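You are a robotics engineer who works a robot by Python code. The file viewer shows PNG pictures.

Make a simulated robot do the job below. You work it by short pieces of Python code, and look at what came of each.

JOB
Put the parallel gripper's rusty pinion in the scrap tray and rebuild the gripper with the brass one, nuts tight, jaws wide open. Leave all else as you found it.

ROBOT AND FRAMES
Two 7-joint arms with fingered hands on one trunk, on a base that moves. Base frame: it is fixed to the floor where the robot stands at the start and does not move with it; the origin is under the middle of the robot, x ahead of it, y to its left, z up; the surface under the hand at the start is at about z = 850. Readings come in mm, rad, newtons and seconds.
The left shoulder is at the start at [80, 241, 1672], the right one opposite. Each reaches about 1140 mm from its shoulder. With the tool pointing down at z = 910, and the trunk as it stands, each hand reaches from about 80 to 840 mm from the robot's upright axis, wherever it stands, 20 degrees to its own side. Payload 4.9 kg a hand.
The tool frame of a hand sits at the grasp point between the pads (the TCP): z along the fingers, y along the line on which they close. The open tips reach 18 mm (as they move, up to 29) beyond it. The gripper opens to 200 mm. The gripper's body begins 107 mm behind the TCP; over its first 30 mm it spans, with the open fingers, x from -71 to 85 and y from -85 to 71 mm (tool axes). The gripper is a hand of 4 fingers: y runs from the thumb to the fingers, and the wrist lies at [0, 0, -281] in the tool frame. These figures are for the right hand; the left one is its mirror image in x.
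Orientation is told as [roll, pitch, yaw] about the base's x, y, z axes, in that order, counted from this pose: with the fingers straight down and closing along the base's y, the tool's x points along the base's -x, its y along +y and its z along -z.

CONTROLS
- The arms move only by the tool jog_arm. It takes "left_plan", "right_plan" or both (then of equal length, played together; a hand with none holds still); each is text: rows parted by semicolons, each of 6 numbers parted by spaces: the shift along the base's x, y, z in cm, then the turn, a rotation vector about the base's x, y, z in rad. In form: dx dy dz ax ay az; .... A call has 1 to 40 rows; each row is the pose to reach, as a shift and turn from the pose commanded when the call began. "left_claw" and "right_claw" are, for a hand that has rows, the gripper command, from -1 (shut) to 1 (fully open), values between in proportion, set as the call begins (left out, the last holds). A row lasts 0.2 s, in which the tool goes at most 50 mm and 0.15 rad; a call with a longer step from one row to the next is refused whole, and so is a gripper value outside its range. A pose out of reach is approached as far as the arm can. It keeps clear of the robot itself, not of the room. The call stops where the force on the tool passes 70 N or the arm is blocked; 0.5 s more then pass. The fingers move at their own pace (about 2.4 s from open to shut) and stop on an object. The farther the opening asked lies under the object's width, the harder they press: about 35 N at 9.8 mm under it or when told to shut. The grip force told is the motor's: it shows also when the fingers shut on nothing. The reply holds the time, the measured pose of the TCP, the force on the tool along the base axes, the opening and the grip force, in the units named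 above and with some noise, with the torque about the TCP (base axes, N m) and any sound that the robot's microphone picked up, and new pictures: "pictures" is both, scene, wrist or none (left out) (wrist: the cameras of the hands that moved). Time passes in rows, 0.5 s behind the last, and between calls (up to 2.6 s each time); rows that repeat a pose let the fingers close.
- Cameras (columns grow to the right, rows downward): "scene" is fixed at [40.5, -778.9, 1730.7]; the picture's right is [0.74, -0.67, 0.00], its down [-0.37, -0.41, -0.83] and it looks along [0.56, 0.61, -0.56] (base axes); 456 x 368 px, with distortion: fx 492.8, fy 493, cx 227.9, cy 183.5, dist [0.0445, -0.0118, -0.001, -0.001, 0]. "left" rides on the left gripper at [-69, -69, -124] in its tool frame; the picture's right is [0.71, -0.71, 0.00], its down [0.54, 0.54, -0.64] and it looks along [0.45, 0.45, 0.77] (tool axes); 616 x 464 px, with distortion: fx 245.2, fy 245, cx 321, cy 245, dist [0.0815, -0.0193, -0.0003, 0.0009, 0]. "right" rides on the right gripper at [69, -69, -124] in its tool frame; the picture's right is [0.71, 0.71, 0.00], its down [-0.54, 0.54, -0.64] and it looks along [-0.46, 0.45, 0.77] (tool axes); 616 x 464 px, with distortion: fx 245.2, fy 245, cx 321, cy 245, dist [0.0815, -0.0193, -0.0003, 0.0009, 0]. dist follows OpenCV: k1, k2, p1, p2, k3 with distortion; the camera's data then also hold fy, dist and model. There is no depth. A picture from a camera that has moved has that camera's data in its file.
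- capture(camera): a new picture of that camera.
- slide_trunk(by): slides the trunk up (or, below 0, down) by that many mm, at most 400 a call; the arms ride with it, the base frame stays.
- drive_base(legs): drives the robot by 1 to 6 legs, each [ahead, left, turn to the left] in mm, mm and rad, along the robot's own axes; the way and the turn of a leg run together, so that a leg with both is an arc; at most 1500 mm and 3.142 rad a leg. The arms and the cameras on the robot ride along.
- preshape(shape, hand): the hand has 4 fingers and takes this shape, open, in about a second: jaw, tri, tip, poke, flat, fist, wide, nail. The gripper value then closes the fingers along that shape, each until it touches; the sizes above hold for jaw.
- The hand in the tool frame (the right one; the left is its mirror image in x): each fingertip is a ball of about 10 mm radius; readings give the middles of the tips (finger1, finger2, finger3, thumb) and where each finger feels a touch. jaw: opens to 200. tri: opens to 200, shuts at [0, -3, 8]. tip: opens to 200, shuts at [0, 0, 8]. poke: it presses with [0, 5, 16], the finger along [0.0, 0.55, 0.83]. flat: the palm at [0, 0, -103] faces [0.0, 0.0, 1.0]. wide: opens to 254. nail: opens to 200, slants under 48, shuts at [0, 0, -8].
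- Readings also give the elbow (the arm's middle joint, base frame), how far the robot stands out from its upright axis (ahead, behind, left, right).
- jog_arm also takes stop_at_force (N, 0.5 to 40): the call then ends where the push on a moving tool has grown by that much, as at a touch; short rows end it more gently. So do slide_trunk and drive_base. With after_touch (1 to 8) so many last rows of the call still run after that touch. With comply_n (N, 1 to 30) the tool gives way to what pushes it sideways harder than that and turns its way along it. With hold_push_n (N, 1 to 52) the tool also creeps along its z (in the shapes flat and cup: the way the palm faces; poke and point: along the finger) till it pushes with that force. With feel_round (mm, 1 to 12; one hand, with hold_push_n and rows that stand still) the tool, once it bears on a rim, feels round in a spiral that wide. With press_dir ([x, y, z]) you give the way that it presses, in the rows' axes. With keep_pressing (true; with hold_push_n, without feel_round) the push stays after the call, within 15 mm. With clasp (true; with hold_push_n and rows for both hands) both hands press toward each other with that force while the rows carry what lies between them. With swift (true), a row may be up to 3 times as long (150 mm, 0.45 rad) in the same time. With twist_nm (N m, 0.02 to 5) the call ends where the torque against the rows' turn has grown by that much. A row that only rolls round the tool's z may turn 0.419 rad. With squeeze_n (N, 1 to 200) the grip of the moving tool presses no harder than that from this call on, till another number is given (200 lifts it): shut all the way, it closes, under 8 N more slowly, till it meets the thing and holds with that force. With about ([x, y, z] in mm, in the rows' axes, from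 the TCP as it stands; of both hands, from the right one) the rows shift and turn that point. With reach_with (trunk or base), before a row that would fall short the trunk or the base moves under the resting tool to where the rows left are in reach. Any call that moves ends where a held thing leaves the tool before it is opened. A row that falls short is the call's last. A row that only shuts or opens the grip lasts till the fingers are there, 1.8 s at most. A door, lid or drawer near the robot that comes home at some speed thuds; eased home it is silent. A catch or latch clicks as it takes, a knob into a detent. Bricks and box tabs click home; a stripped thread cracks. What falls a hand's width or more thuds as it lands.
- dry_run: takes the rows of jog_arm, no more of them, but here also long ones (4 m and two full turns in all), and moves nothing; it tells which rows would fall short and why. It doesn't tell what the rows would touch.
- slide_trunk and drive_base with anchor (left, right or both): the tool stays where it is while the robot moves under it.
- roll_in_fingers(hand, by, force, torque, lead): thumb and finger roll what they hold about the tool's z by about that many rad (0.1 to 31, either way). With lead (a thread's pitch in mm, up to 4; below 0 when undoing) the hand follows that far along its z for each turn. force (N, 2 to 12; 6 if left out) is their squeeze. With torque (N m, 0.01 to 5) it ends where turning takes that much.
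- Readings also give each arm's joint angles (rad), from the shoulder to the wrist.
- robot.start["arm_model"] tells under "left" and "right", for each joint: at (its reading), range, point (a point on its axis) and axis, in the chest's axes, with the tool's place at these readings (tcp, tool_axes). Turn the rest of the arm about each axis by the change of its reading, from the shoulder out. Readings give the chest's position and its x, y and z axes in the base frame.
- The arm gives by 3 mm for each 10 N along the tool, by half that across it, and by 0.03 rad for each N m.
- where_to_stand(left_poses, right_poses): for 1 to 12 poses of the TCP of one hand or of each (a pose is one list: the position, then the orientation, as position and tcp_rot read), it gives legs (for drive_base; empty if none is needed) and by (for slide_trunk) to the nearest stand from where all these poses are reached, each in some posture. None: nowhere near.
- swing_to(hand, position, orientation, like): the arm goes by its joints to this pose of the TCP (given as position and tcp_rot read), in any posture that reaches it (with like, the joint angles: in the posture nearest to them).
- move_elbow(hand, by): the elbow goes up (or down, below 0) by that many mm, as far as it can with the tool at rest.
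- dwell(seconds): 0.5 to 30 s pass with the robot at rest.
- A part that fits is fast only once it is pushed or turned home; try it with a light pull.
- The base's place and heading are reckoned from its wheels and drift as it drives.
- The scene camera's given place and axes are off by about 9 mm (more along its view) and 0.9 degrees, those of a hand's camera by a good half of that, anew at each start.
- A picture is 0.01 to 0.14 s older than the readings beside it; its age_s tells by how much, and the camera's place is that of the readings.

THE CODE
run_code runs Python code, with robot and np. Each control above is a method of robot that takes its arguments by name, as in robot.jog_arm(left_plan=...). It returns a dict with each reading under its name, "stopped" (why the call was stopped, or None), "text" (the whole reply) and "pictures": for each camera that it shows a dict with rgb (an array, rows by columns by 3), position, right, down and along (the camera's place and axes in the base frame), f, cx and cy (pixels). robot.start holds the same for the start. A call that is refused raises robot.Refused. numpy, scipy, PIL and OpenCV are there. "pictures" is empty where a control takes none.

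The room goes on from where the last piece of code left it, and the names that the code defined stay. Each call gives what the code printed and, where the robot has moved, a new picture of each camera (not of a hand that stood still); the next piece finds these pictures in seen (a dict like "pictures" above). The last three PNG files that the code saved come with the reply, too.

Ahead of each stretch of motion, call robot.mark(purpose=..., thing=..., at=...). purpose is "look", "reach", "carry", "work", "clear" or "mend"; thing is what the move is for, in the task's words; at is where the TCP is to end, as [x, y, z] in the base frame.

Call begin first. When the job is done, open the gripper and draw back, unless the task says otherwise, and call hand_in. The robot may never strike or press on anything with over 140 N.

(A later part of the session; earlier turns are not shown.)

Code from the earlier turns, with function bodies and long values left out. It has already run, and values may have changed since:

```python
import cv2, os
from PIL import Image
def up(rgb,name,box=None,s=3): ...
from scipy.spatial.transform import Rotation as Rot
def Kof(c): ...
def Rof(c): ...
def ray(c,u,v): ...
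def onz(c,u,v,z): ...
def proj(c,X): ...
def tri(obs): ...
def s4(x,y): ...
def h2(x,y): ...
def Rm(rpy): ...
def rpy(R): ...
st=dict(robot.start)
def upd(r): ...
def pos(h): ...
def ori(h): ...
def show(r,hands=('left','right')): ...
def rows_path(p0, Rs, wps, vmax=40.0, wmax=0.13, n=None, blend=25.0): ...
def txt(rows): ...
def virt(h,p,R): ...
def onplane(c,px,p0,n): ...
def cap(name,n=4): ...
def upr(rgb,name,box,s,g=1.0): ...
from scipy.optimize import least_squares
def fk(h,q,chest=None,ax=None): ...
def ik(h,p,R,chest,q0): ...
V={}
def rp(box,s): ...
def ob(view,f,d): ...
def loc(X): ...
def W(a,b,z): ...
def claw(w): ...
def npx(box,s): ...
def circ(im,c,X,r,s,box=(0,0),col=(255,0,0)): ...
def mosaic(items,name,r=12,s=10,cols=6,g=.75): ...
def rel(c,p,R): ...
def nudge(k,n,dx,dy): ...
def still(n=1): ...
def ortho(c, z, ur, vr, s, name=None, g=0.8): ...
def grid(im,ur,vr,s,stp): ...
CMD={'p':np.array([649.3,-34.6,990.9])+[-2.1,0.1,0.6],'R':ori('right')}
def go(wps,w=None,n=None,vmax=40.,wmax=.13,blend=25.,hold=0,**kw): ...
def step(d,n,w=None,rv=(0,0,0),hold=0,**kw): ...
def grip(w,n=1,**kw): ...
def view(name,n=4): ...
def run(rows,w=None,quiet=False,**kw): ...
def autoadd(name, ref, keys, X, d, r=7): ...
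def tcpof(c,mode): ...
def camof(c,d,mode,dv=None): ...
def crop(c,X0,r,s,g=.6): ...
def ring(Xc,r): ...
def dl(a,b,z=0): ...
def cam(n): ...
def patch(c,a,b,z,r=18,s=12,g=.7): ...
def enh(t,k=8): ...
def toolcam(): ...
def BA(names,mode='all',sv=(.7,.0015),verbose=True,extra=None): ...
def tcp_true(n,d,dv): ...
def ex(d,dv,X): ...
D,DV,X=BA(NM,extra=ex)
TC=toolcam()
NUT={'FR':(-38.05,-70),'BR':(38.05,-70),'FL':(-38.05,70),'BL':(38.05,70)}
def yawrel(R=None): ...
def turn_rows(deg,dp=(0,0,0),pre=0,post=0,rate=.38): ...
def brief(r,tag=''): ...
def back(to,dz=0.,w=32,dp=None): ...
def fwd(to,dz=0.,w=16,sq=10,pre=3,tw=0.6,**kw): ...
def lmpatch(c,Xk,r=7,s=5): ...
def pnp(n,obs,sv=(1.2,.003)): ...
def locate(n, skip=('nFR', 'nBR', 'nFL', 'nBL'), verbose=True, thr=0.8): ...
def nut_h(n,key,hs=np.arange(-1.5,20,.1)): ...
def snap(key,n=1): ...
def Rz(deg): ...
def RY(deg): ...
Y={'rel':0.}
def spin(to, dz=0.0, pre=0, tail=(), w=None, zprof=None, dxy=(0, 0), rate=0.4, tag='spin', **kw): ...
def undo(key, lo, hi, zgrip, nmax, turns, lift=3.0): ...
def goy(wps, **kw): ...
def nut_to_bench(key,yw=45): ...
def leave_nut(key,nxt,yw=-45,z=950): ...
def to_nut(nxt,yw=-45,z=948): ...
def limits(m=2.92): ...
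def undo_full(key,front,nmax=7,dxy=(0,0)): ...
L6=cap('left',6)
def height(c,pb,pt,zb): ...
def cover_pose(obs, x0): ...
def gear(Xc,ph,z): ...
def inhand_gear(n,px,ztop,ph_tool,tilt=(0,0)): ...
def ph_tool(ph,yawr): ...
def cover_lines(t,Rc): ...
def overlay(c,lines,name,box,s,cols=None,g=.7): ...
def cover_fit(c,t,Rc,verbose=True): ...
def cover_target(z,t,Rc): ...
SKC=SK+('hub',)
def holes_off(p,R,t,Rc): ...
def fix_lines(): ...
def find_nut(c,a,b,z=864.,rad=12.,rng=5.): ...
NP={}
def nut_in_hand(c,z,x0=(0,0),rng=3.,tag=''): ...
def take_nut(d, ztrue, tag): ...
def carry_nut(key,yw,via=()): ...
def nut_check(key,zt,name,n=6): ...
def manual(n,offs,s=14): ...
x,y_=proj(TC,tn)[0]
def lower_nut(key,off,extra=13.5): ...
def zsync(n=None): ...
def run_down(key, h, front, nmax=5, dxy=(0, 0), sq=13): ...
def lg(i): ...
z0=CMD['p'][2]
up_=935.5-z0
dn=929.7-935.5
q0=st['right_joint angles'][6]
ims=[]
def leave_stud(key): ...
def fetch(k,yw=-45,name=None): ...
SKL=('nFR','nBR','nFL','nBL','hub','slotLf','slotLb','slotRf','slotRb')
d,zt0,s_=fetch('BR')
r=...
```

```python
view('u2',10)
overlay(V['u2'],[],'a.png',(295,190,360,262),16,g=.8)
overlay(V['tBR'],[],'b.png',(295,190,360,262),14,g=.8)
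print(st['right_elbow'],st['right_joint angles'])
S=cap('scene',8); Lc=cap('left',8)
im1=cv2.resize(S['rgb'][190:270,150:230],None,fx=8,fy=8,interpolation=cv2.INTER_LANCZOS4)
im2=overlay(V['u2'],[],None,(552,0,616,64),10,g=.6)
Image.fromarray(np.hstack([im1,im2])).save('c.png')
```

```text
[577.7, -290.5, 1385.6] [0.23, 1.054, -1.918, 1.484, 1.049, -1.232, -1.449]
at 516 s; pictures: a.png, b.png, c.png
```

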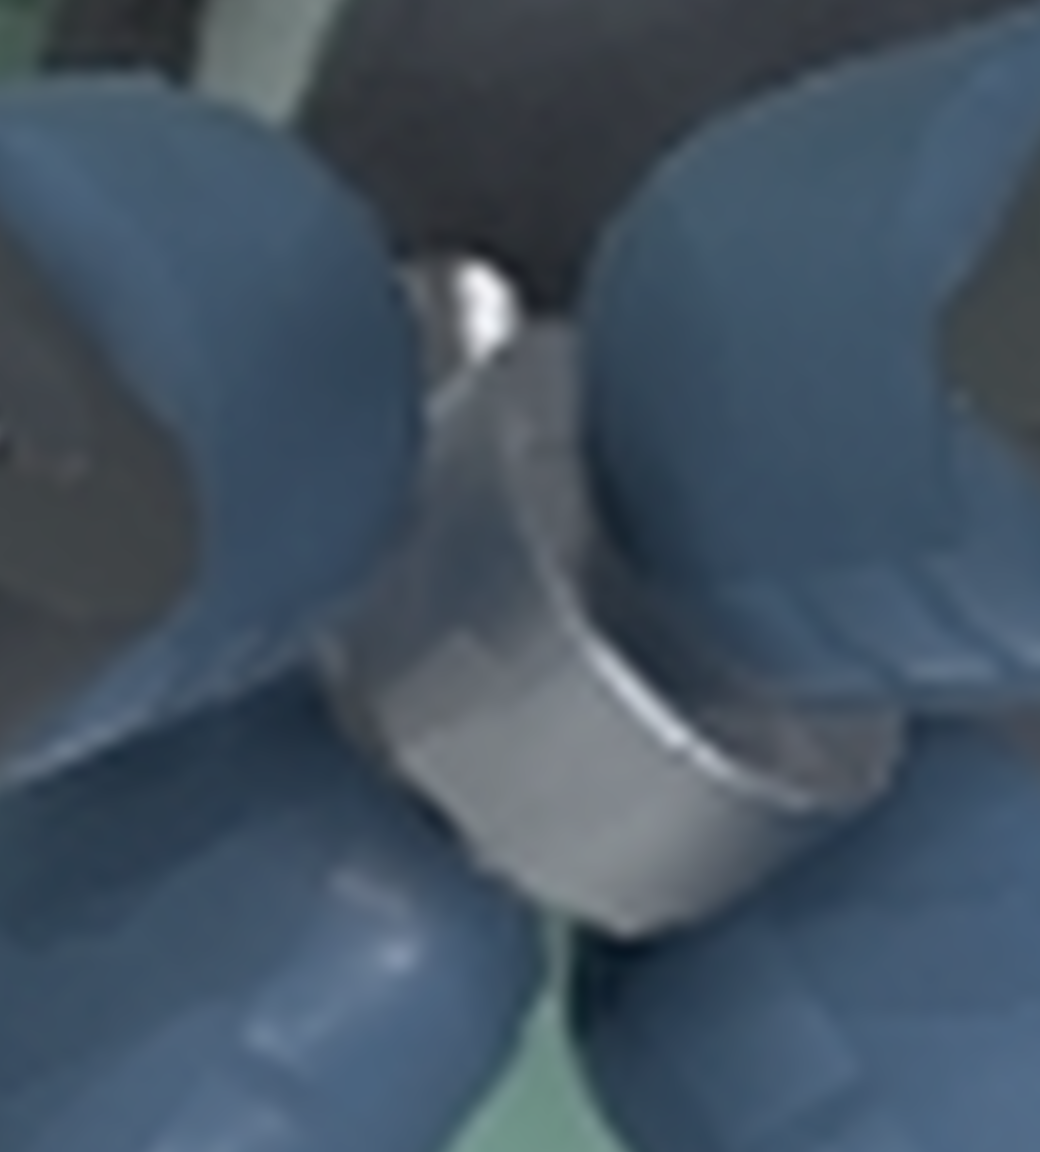

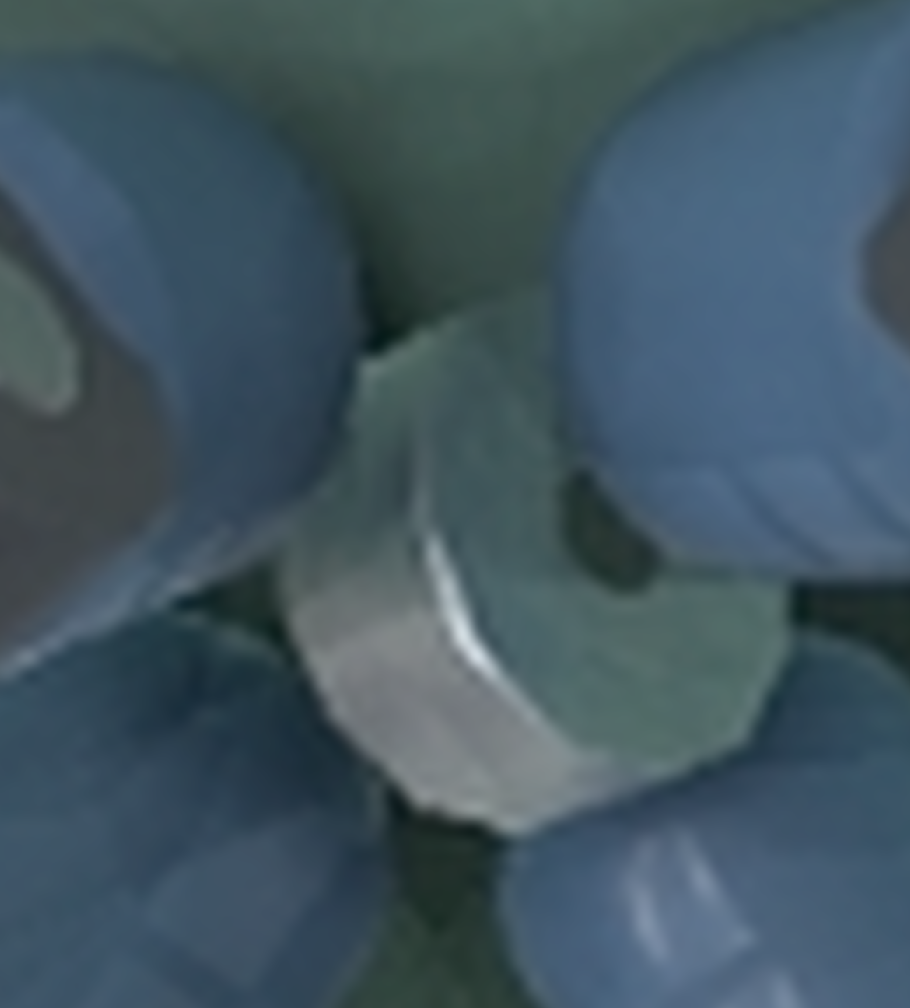

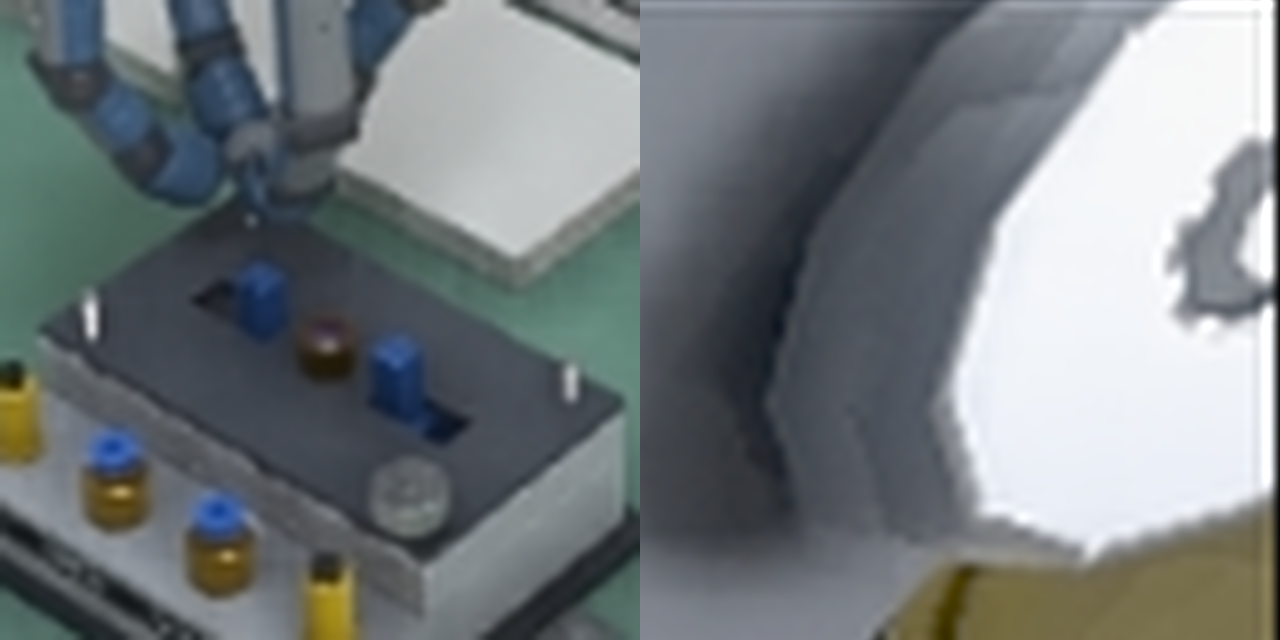

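```python
def fit_nut(top,bot,x0,th=8.):
    ang=np.linspace(0,2*np.pi,241)
    def circ3(x,h):
        Rn=Rot.from_rotvec([x[3],0,0])*Rot.from_rotvec([0,x[4],0])
        return Rn.apply(np.c_[11.8*np.cos(ang),11.8*np.sin(ang),h+0*ang])+x[:3]
    def dist(P,Q): return np.array([np.min(np.linalg.norm(Q-q,axis=1)) for q in P])
    def f(x):
        Rn=Rot.from_rotvec([x[3],0,0])*Rot.from_rotvec([0,x[4],0]); mid=Rn.apply([0,0,x[5]/2])+x[:3]
        return np.r_[dist(top,proj(TC,circ3(x,0))),dist(bot,proj(TC,circ3(x,x[5]))),(mid[1]+.2)*.5,(mid[2]-6.8)*.15,(x[5]-th)*.2]
    o=least_squares(f,np.r_[x0,th],diff_step=1e-2); x=o.x
    Rn=Rot.from_rotvec([x[3],0,0])*Rot.from_rotvec([0,x[4],0])
    print('top centre',x[:3],'axis to collar',Rn.apply([0,0,1]),'thick',x[5],'res',np.round(o.fun,1))
    return x,[proj(TC,circ3(x,0)),proj(TC,circ3(x,x[5])),proj(TC,Rn.apply(np.c_[6*np.cos(ang),6*np.sin(ang),14+0*ang])+x[:3])]
P=lambda l,s:np.array(l)/s+[295,190]
x1,L=fit_nut(P([(505,400),(525,500),(560,590),(600,660),(680,740),(740,780),(810,803),(870,790),(900,740)],16),P([(315,640),(340,720),(400,770),(480,865),(550,910),(625,935)],16),[7,0,6,.01,-1.5])
i1=overlay(V['u2'],L,None,(295,190,360,262),10,g=.8)
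x2,L=fit_nut(P([(420,420),(425,530),(465,650),(560,750),(660,775),(750,735),(790,640),(480,310)],14),P([(280,580),(325,705),(410,800),(515,833)],14),[5,0,5,.01,-.9])
i2=overlay(V['tBR'],L,None,(295,190,360,262),10,g=.8)
Image.fromarray(np.hstack([i1,i2])).save('a.png')
# the collar, as seen on a mounted nut from low cameras
upr(L6['rgb'] if isinstance(L6,dict) else L6,'b.png',(0,90,170,230),7,.6)
```

```text
top centre [10.06  0.29  5.19] axis to collar [-0.99  0.   -0.12] thick 9.616830027681738 res [ 1.5  1.2  0.1  0.9  0.8  0.3  0.8  0.4  2.2  0.4  1.3  0.2  0.3  0.5  1.6  0.3 -0.3  0.3]
top centre [10.87  0.42  3.74] axis to collar [-0.92  0.01  0.39] thick 9.698167216637499 res [ 0.1  0.2  0.3  0.1  0.4  0.1  0.3  0.1  0.1  0.2  0.2  0.1  0.3 -0.2  0.3]
at 516 s; pictures: a.png, b.png
```

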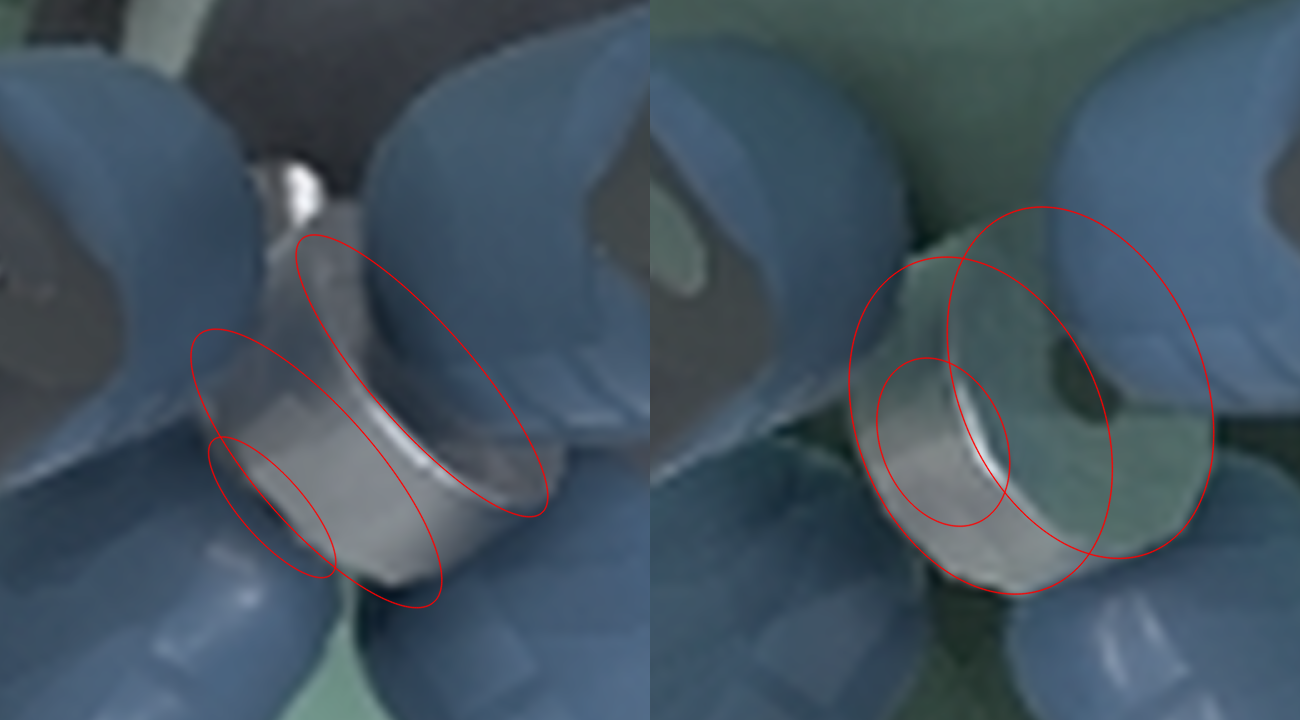

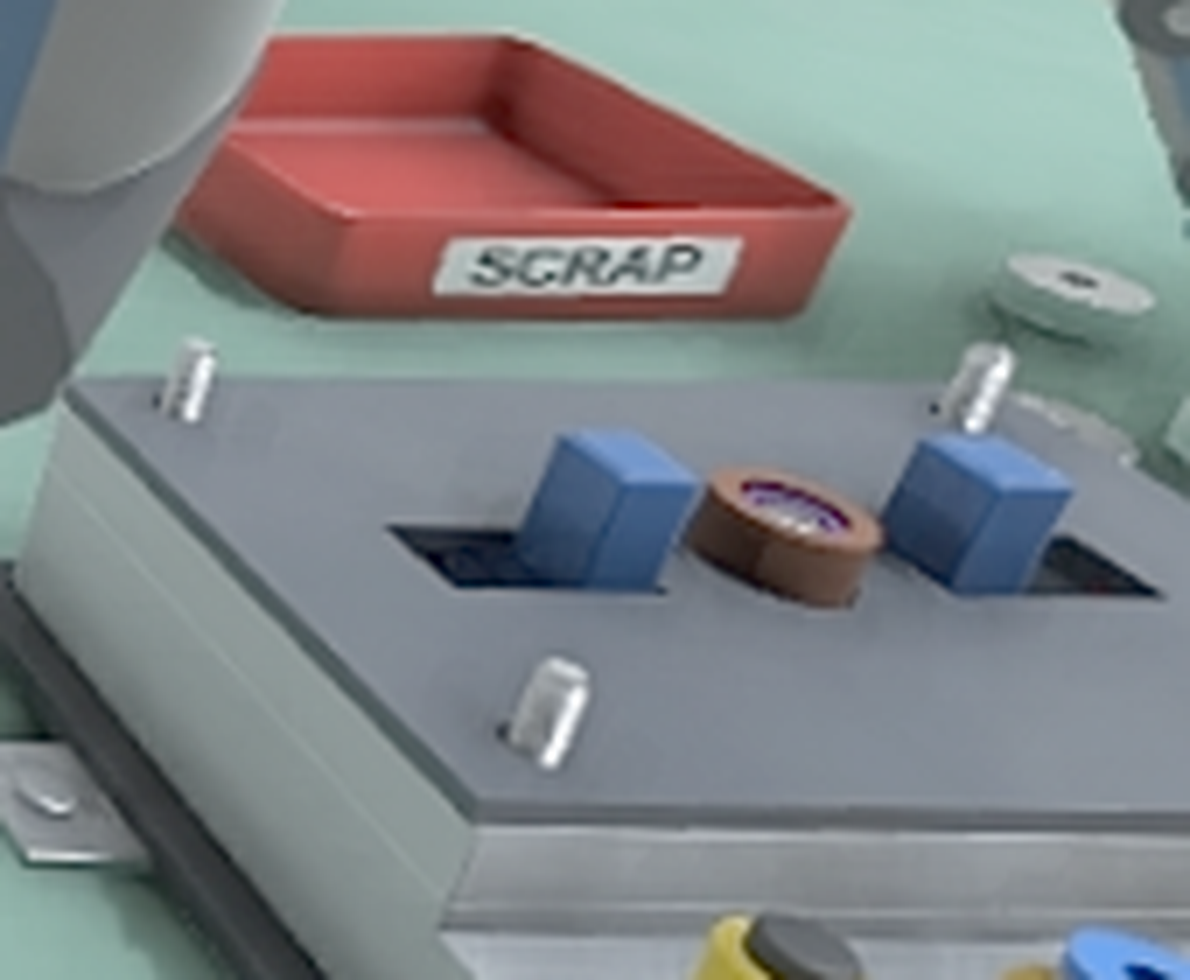

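```python
for x0 in ([9,0,5,.01,-1.4],[9,0,5,.05,-1.55],[10,.3,4,-.05,-1.45]):
    x1,L=fit_nut(P([(505,400),(525,500),(560,590),(600,660),(680,740),(740,780),(810,803),(870,790),(900,740),(560,318)],16),P([(315,640),(340,720),(400,770),(480,865),(550,910),(625,935)],16),x0,th=9)
overlay(V['u2'],L,'b.png',(295,190,360,262),10,g=.8)
ims=[grid(ortho(cam(n),z,(20,230),(-290,-60),3),(20,230),(-290,-60),3,20) for n,z in (('fBR',850),('fBR',880))]
Image.fromarray(np.hstack(ims)).save('a.png')
```

```text
top centre [11.23  0.63  7.2 ] axis to collar [-0.99 -0.01  0.1 ] thick 11.031807038084969 res [0.1 0.1 0.3 0.5 0.2 0.2 0.4 0.1 0.7 0.5 0.5 1.  0.6 0.4 0.6 0.  0.4 0.1 0.4]
top centre [11.25  0.31  6.67] axis to collar [-1.   -0.02  0.08] thick 10.809220990481082 res [0.2 0.1 0.4 0.7 0.2 0.2 0.5 0.1 1.  0.3 0.5 1.1 0.6 0.4 0.6 0.2 0.2 0.  0.4]
top centre [11.18  0.96  7.8 ] axis to collar [-0.99  0.01  0.13] thick 11.239423459402893 res [0.2 0.3 0.1 0.4 0.1 0.2 0.2 0.  0.4 0.5 0.5 0.9 0.7 0.4 0.5 0.2 0.6 0.3 0.4]
at 516 s; pictures: b.png, a.png
```

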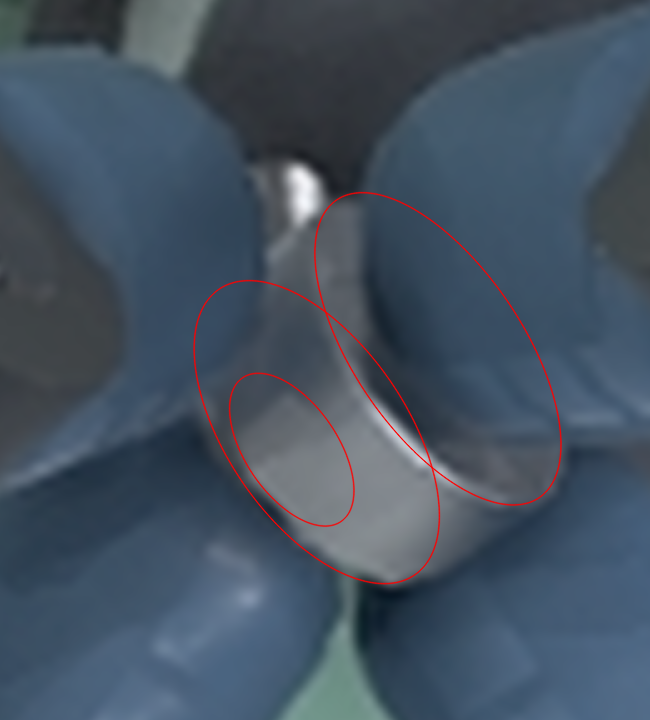

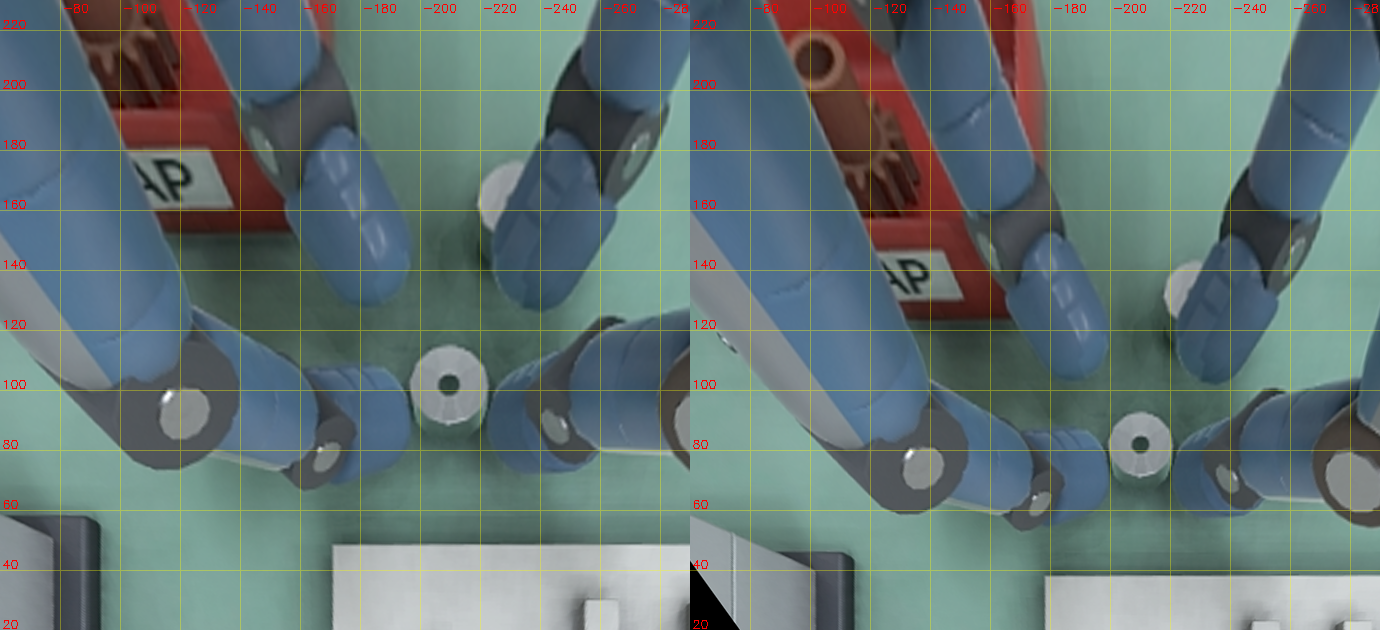

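```python
robot.mark(purpose='mend',thing="nut that turned on edge in the grip: stand it on the bench",at=W(92,-198,869).tolist())
l=loc(CMD['p'])
r=goy([(l[0]+4,l[1]-6,965,68),(90,-175,960,68),(92,-198,925,68),(92,-198,876,68)],blend=18,vmax=34,quiet=True); brief(r,'back'); print(r['right_fingertips'])
view('u3',3)
r=step([0,0,-10],7,stop_at_force=2,quiet=True); brief(r,'down')
view('u4',3)
zc=np.mean([pos('right')[2],tcpof(V['u4'],'cam')[0][2]]); print(zc,CMD['p'][2])
if r['stopped']:
    r=run([[0,0,z,0,0,0] for z in (0,0,0,3,8,11)],w=36,quiet=True); brief(r,'open')
view('u5',6)
Image.fromarray(np.hstack([overlay(V[n],[],None,(285,170,370,262),6,g=.8) for n in ('u3','u4','u5')])).save('a.png')
```

```text
back t 518.8 loc [  90.62 -200.58  874.1 ] yaw 67 F [0.1, 0.5, -0.3] T [0.05, 0.05, 0.02] w 23.8 gf 11.7 spare 19.0 -10.5 touch [[11.8, -0.4, 8.2], [1.9, 12.1, 4.8], [-1.5, -1.4, 2.2], [1.2, -11.6, 8.7]]  []
[[19.0, -0.6, 6.3], [1.0, 18.7, 6.4], [-10.5, -1.2, 3.7], [-0.5, -18.9, 6.1]]
down t 520.6 loc [  91.61 -198.7   868.5 ] yaw 67 F [-0.8, -0.1, 0.8] T [0.02, 0.01, -0.01] w 23.8 gf 12.4 spare 19.0 -10.5 touch [[12.1, 1.0, 8.0], [1.8, 12.9, 4.9], [-2.0, -1.5, 2.4], [1.3, -12.0, 8.6]] STOP stopped in row 7 (right hand): the force on the tool changed by as muc []
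868.5870201212642 868.4812030075188
open t 523.0 loc [  92.35 -199.11  878.9 ] yaw 67 F [-0.3, 0.2, 0.3] T [-0.02, 0.01, 0.01] w 35.8 gf 0.1 spare 27.2 -27.3 touch None  []
at 523 s; pictures: scene, right, a.png
```

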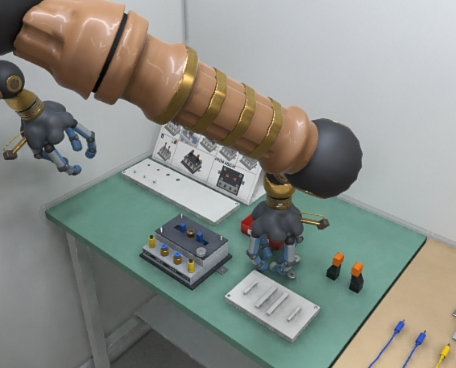

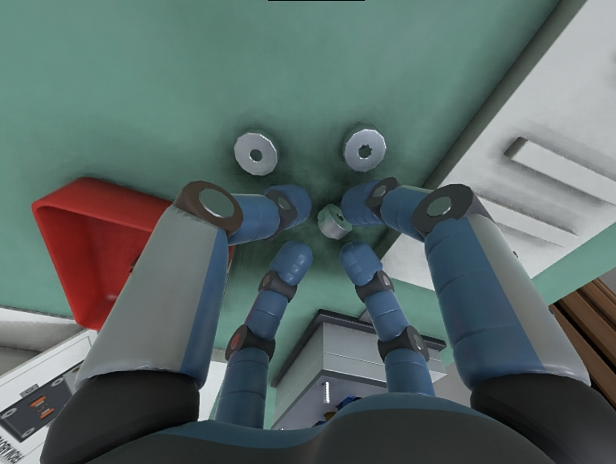

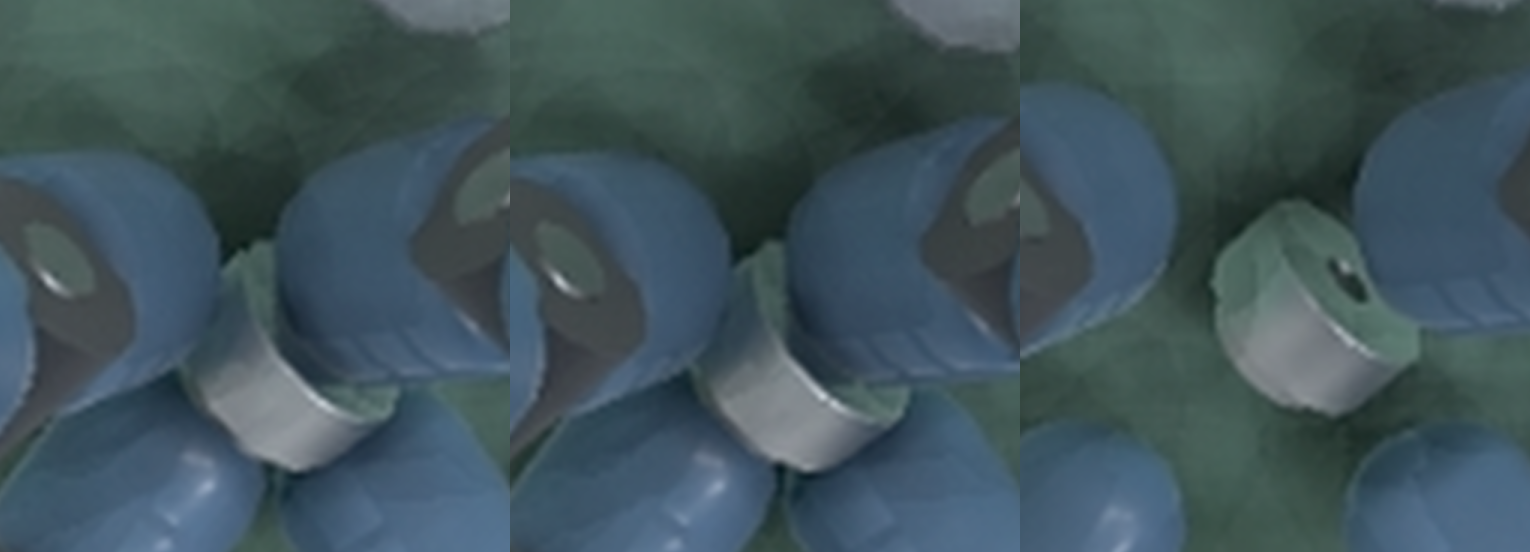

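```python
ex_=-CMD['R'][:,0]
robot.mark(purpose='mend',thing="tip the nut back onto its collar",at=(CMD['p']+ex_*19+[0,0,4]).tolist())
r=run([np.r_[ex_*s_+[0,0,z],0,0,0] for s_,z in ((3,1),(7,1.5),(11,1.5),(15,1.5),(18,2.5),(19.5,5))],quiet=True); brief(r,'tip')
view('u6',6)
overlay(V['u6'],[],'a.png',(270,150,390,270),8,g=.8)
```

```text
tip t 524.4 loc [  98.05 -179.63  882.9 ] yaw 67 F [0.0, 0.3, 0.5] T [-0.04, 0.03, -0.01] w 35.8 gf 0.1 spare 27.2 -27.3 touch None  []
at 524 s; pictures: scene, right, a.png
```

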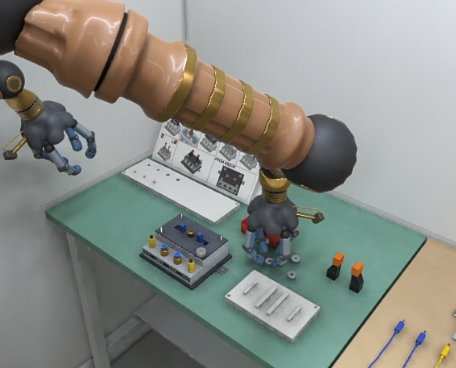

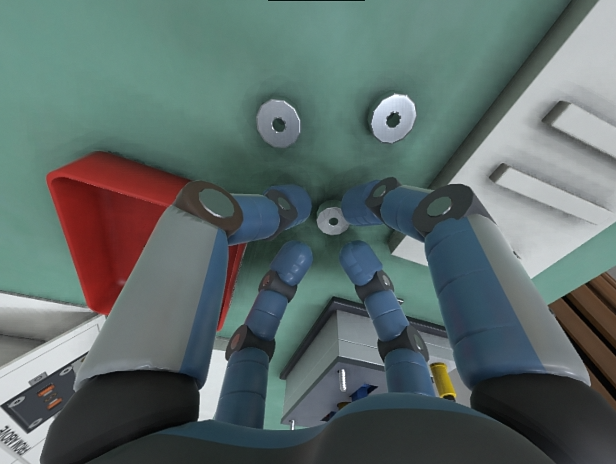

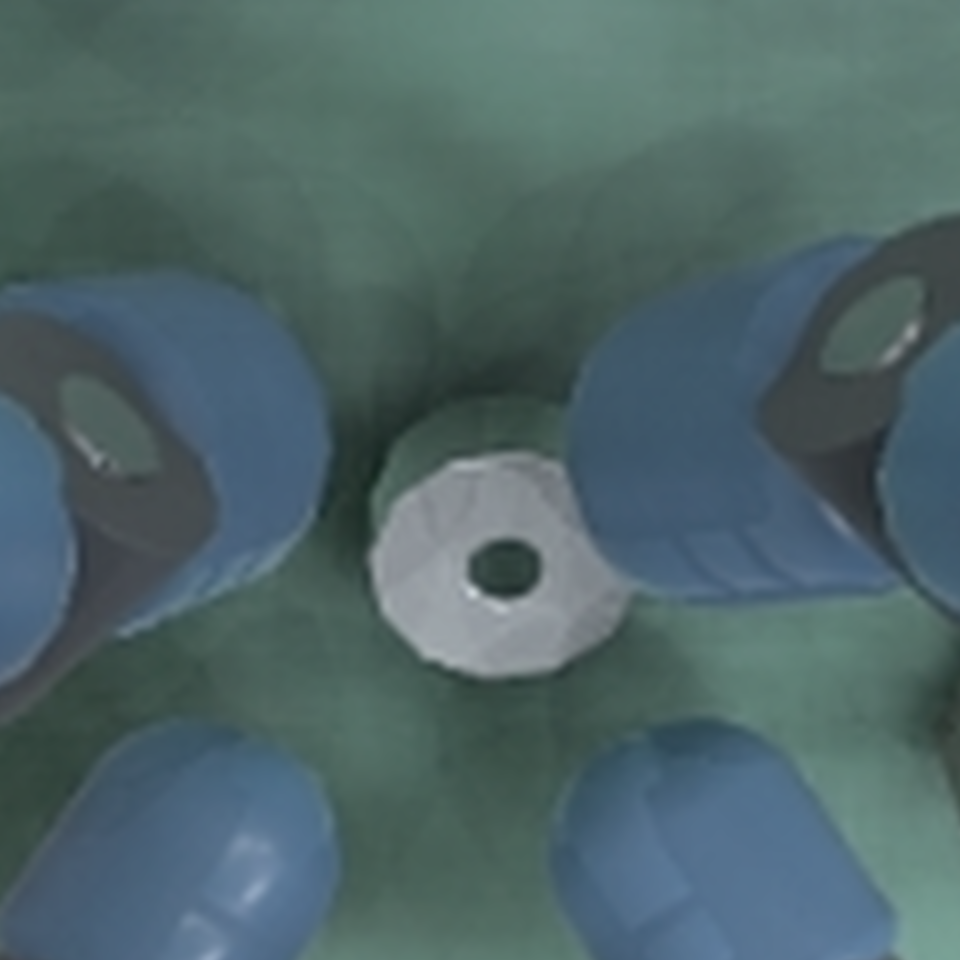

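```python
def bench_fix(nm,keys):
    # refine the camera by the nuts that still stand on the bench
    for it in range(2):
        c=cam(nm); obs={}
        for k in keys:
            X['pb'+k]=W(*NP[k],864.); q,s_=find_nut(c,*NP[k],rng=3)
            if s_>40: obs['pb'+k]=proj(c,W(*q,864.))[0]
        if obs: res=pnp(nm,obs)
    return tcp_true(nm,D,DV.get(nm))
p,R=bench_fix('u6',['FL','BL']); print(loc(p))
q,s_=find_nut(cam('u6'),96.5,-184.5); d=q-loc(p)[:2]; print(q,s_,d)
def down_to_nut(d,ztrue,nm,keys):
    dz=870.4-ztrue
    r=run([np.r_[dl(d[0]*t,d[1]*t,dz*s_),0,0,0] for t,s_ in ((.75,.12),(1,.45),(1,.8),(1,1))],w=32,quiet=True); brief(r,'down')
    view(nm,5); p,R=bench_fix(nm,keys) if keys else tcp_true(nm,D,None)
    t,s_=nut_in_hand(V[nm],p[2]-864.,rng=4); print('  tcp',loc(p),'nut in tool',t,s_)
    return p,R,t,r
robot.mark(purpose='reach',thing="the second nut",at=W(*q,870).tolist())
p,R,t,r=down_to_nut(d,p[2],'u7',['FL','BL'])
overlay(V['u7'],[proj(TC,ring(t,12)),proj(TC,ring(t,3.2))],'a.png',(285,190,370,275),10,g=.8)
```

```text
[  99.75 -180.46  882.84]
[  95.9 -184.6] 74 [-3.85 -4.14]
down t 525.4 loc [  94.92 -184.43  872.7 ] yaw 67 F [0.7, 0.5, 0.8] T [0.01, -0.01, -0.02] w 32.2 gf 0.0 spare 26.9 -26.2 touch None  []
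  tcp [  95.9  -184.19  871.36] nut in tool [0.3  0.1  7.36] 84
at 525 s; pictures: scene, right, a.png
```

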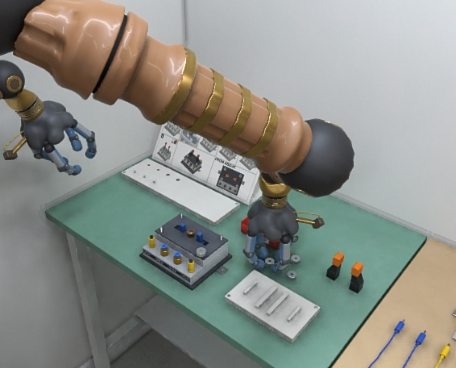

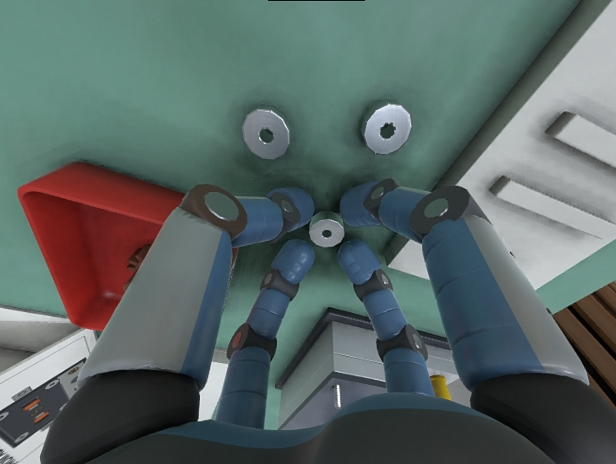

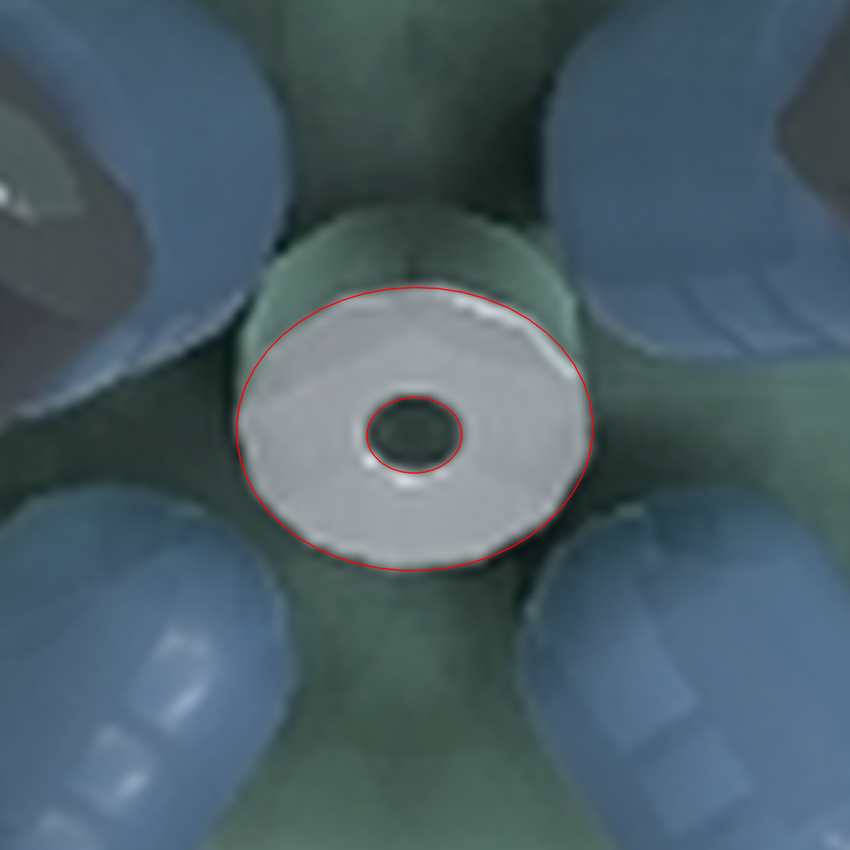

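```python
def close_nut(dz,nm,keys,t=(0,0,0)):
    d=CMD['R']@np.array([t[0],t[1],0.])
    r=run([np.r_[d[:2],dz,0,0,0]]*3,quiet=True,w=16,squeeze_n=7); brief(r,'grip'); print('  ',r['right_fingertips'])
    view(nm,5); p,R=bench_fix(nm,keys) if keys else tcp_true(nm,D,None)
    t,s_=nut_in_hand(V[nm],p[2]-864.,rng=3); print('  tcp',loc(p),'nut in tool',t,s_)
    overlay(V[nm],[proj(TC,ring(t,12)),proj(TC,ring(t,3.2))],'c.png',(285,190,370,275),10,g=.8)
    return r,t,s_
r,tn,s_=close_nut(-2.3,'u8',['FL','BL'])
```

```text
grip t 526.5 loc [  97.57 -184.92  870.5 ] yaw 67 F [0.1, 0.2, 0.2] T [0.01, -0.01, -0.01] w 21.8 gf 6.6 spare 18.7 -18.5 touch [[12.0, -0.6, 7.3], [0.7, 11.4, 8.1], [-10.6, -1.6, 7.1], [0.2, -12.2, 7.0]]  []
   [[18.7, -0.4, 7.2], [-0.2, 20.1, 6.9], [-18.5, 0.0, 6.5], [0.2, -19.1, 8.3]]
  tcp [  96.41 -184.7   868.61] nut in tool [0.3  0.5  4.61] 68
at 526 s; pictures: scene, right, c.png
```

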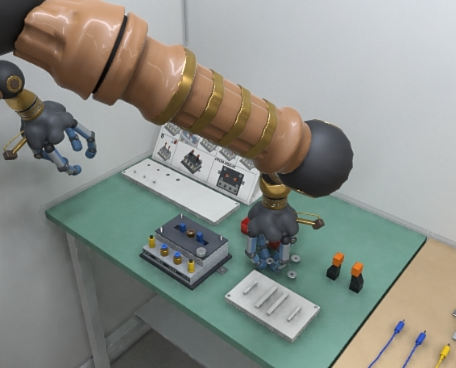

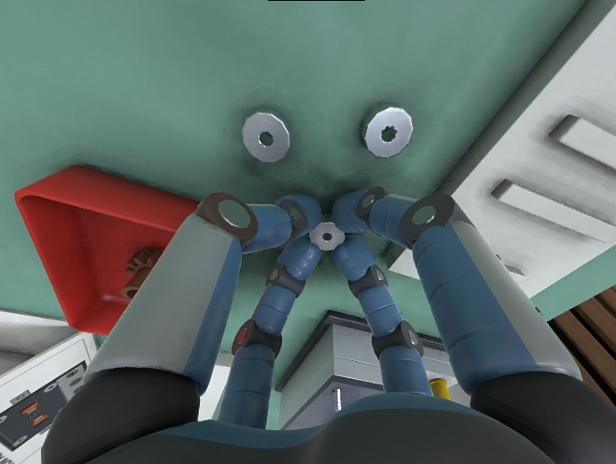

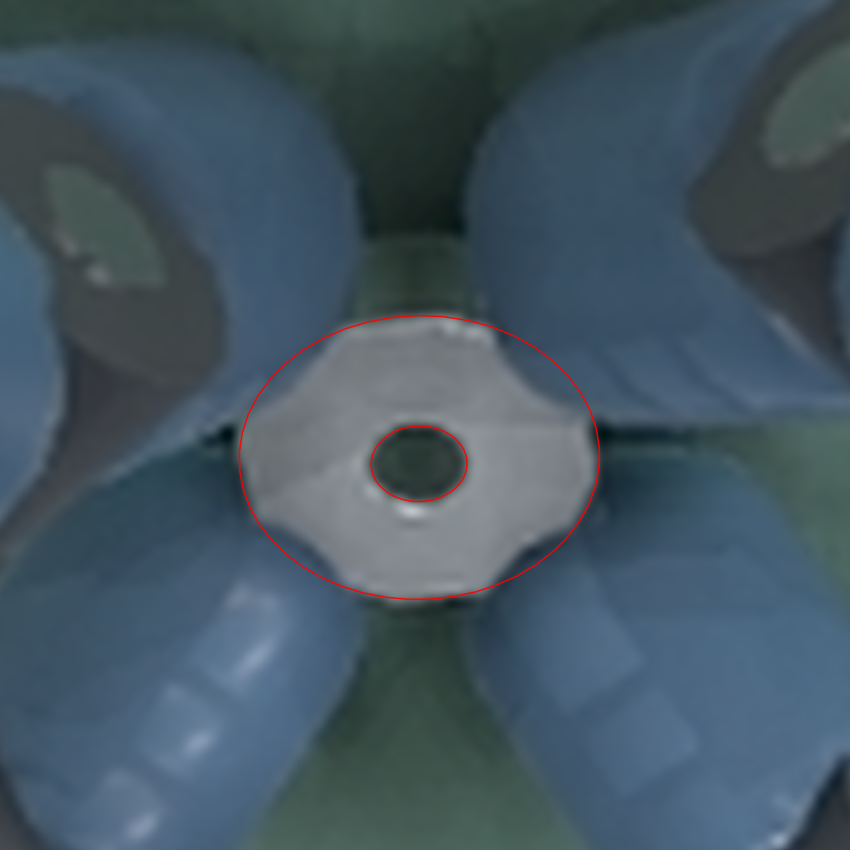

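```python
def carry_nut(key,yw,sq=10):
    a,b=NUT[key]; l=loc(CMD['p']); y0=Y['rel']
    robot.mark(purpose='carry',thing="nut onto its stud (%s)"%key,at=W(a,b,933).tolist())
    wp=[(l[0],l[1],900,y0),(l[0]+(a-l[0])*.15,l[1]+(b-l[1])*.15,964,y0+(yw-y0)*.2),(a,b,964,yw),(a,b,949,yw)]
    r=goy(wp,blend=16,vmax=34,wmax=.135,quiet=True,squeeze_n=sq); brief(r,'hover'); print('  limits',np.round(limits(2.96)))
    return r
def hover_check(key,nm,ks,zt):
    view(nm,8); p,R=locate(nm,skip=SKL); c=cam(nm)
    mosaic([(k,V[nm],proj(c,X[k])[0]) for k in ks],'b.png',r=12,s=14,cols=4)
    t,s_=nut_in_hand(V[nm],zt)
    L=[proj(TC,ring(t,12)),proj(TC,ring(t,3.2)),proj(c,ring(X['st'+key],3)),proj(c,ring(W(*NUT[key],910.5),3.))]
    overlay(V[nm],L,'a.png',(int(x)-30,int(y_)-40,int(x)+30,int(y_)+20),16,cols=[(255,0,0)]*2+[(0,255,0)]*2,g=.5)
    off=loc(p+R@(t+[0,0,14]))-[*NUT[key],925.5]; print('nut in tool',t,s_,'offset',off)
    return p,R,t,off
zt=tn[2]
r=carry_nut('BL',80)
p,R,tn,off=hover_check('BL','u9',['fitR','stFL','silR','fitL','nFR','hub','wpscr','wpFR'],zt)
```

```text
hover t 529.4 loc [ 38.64  70.06 949.2 ] yaw 79 F [0.0, 0.0, -0.5] T [0.0, -0.04, 0.03] w 22.7 gf 10.4 spare 18.7 -17.2 touch [[13.0, -0.1, 6.5], [0.1, 12.2, 7.3], [-11.0, 0.8, 7.2], [0.0, -12.0, 6.9]]  []
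  limits [-184.  155.]
few landmarks ['wpFR']
u9 true tcp [ 38.2  69.2 948.8] read [ 38.64  70.06 949.2 ] rpy [0.0026, 0.0012] 
nut in tool [0.2  0.7  4.61] 54 offset [-0.67 -0.84  4.69]
at 529 s; pictures: scene, right, b.png, a.png
```

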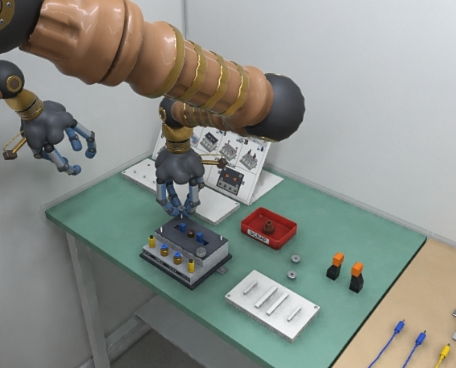

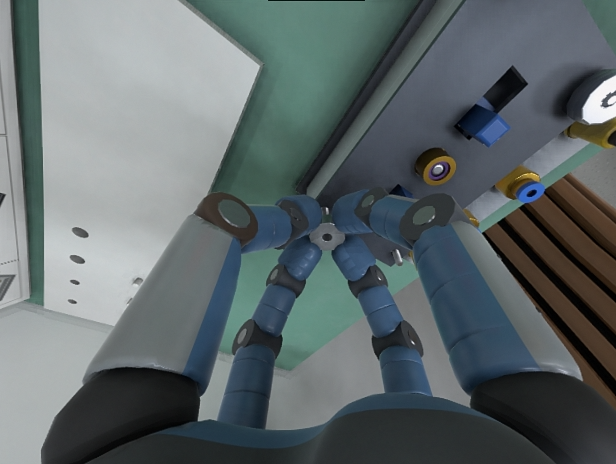

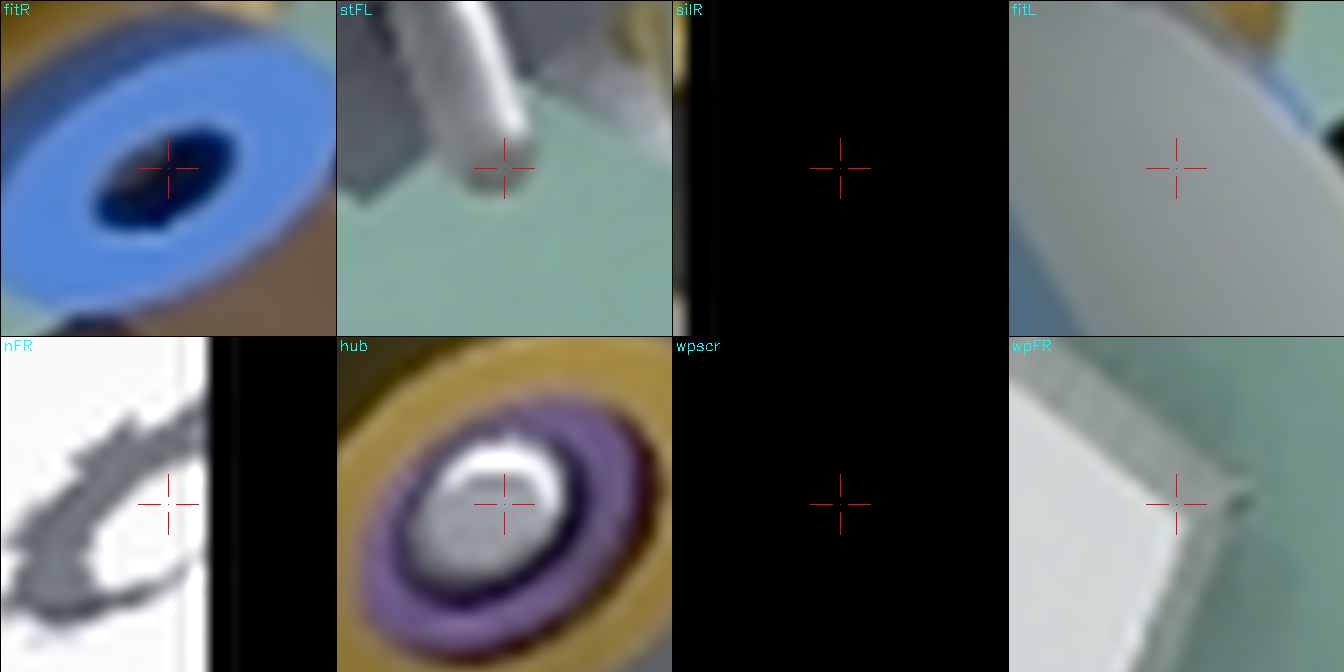

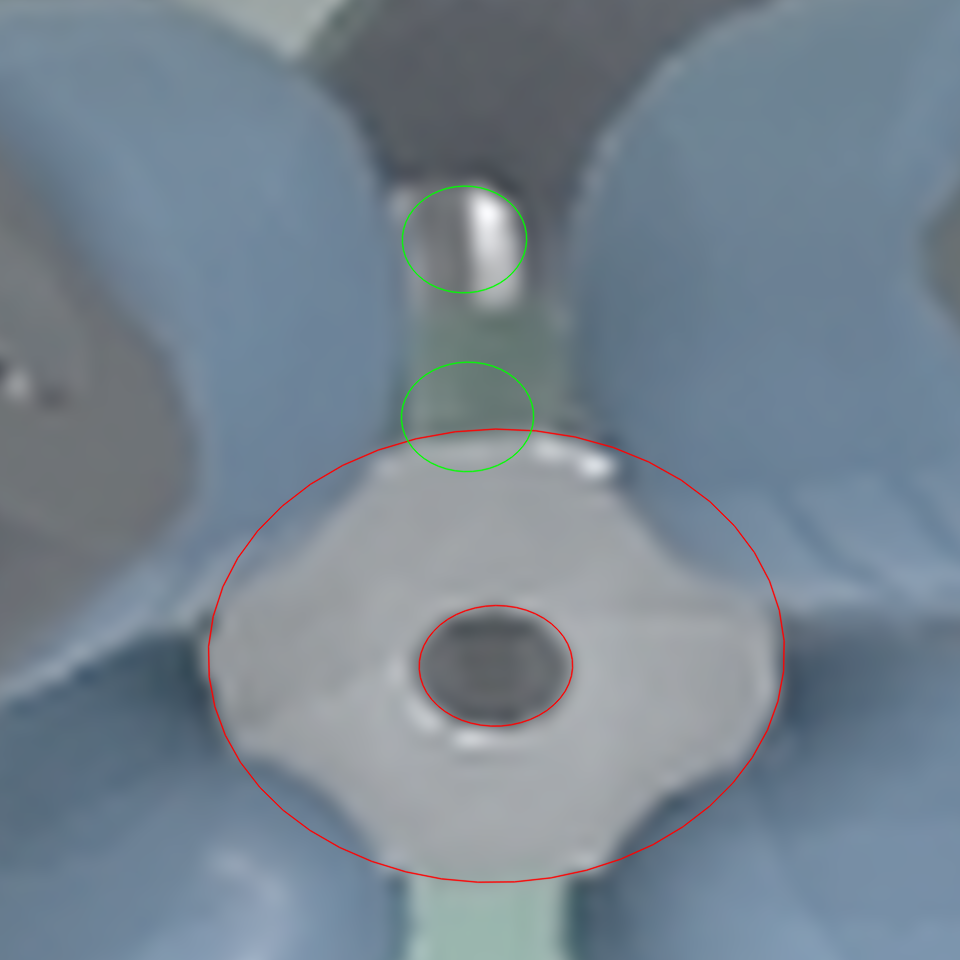

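```python
for k,(a,b) in NUT.items(): X['pbs'+k]=W(a,b,910.5)
p,R,_=manual('u9',{'fitR':(-4,10),'stFL':(-10,5),'wpFR':(6,8),'pbsBL':(-4,0)})
off=loc(p+R@(tn+[0,0,14]))-[*NUT['BL'],925.5]; print(off)
r=lower_nut('BL',off)
view('v1',5); p,R=locate('v1',skip=SKL); print('nut top',p[2]-tn[2])
c=cam('v1'); L=[proj(TC,ring(tn,12)),proj(TC,ring(tn,3.2)),proj(c,ring(X['stBL'],3))]
overlay(V['v1'],L,'a.png',(int(x)-30,int(y_)-40,int(x)+30,int(y_)+20),12,cols=[(255,0,0)]*2+[(0,255,0)]*2,g=.5)
def first_stroke(key,zc):
    CMD['p'][2]=zc
    robot.mark(purpose='work',thing="screw the nut on (%s)"%key,at=W(*NUT[key],929.3).tolist())
    lo=max(np.ceil(limits(2.96)[0])-45,-232); y0=Y['rel']
    return lo
print(limits(2.96))
```

```text
u9 [ 38.09  68.87 949.04] [0.0, -0.0003] {'fitR': 0.16, 'stFL': 0.32, 'wpFR': 0.15, 'pbsBL': 0.19}
[-0.68 -1.2   4.93]
on stud t 531.8 loc [ 39.21  71.19 932.1 ] yaw 79 F [-1.6, -0.6, 0.0] T [0.0, 0.0, 0.02] w 22.5 gf 10.2 spare 19.0 -17.2 touch [[12.2, 0.0, 7.0], [2.6, 12.5, 6.6], [-10.5, -0.7, 6.9], [0.6, -12.2, 7.9]] STOP stopped in row 9 (right hand): the force on the tool changed by as muc []
  cmd [ 38.73  71.2  932.07] [[19.0, -1.0, 7.2], [1.1, 19.1, 7.6], [-17.2, 0.1, 6.6], [0.1, -19.5, 7.2]]
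few landmarks ['wpFR']
v1 true tcp [ 38.6  70.6 932.3] read [ 39.21  71.19 932.1 ] rpy [0.0032, 0.0007] 
nut top 927.7390304669615
(np.float64(-185.27945914557114), np.float64(153.9115555718762))
at 532 s; pictures: scene, right, a.png
```

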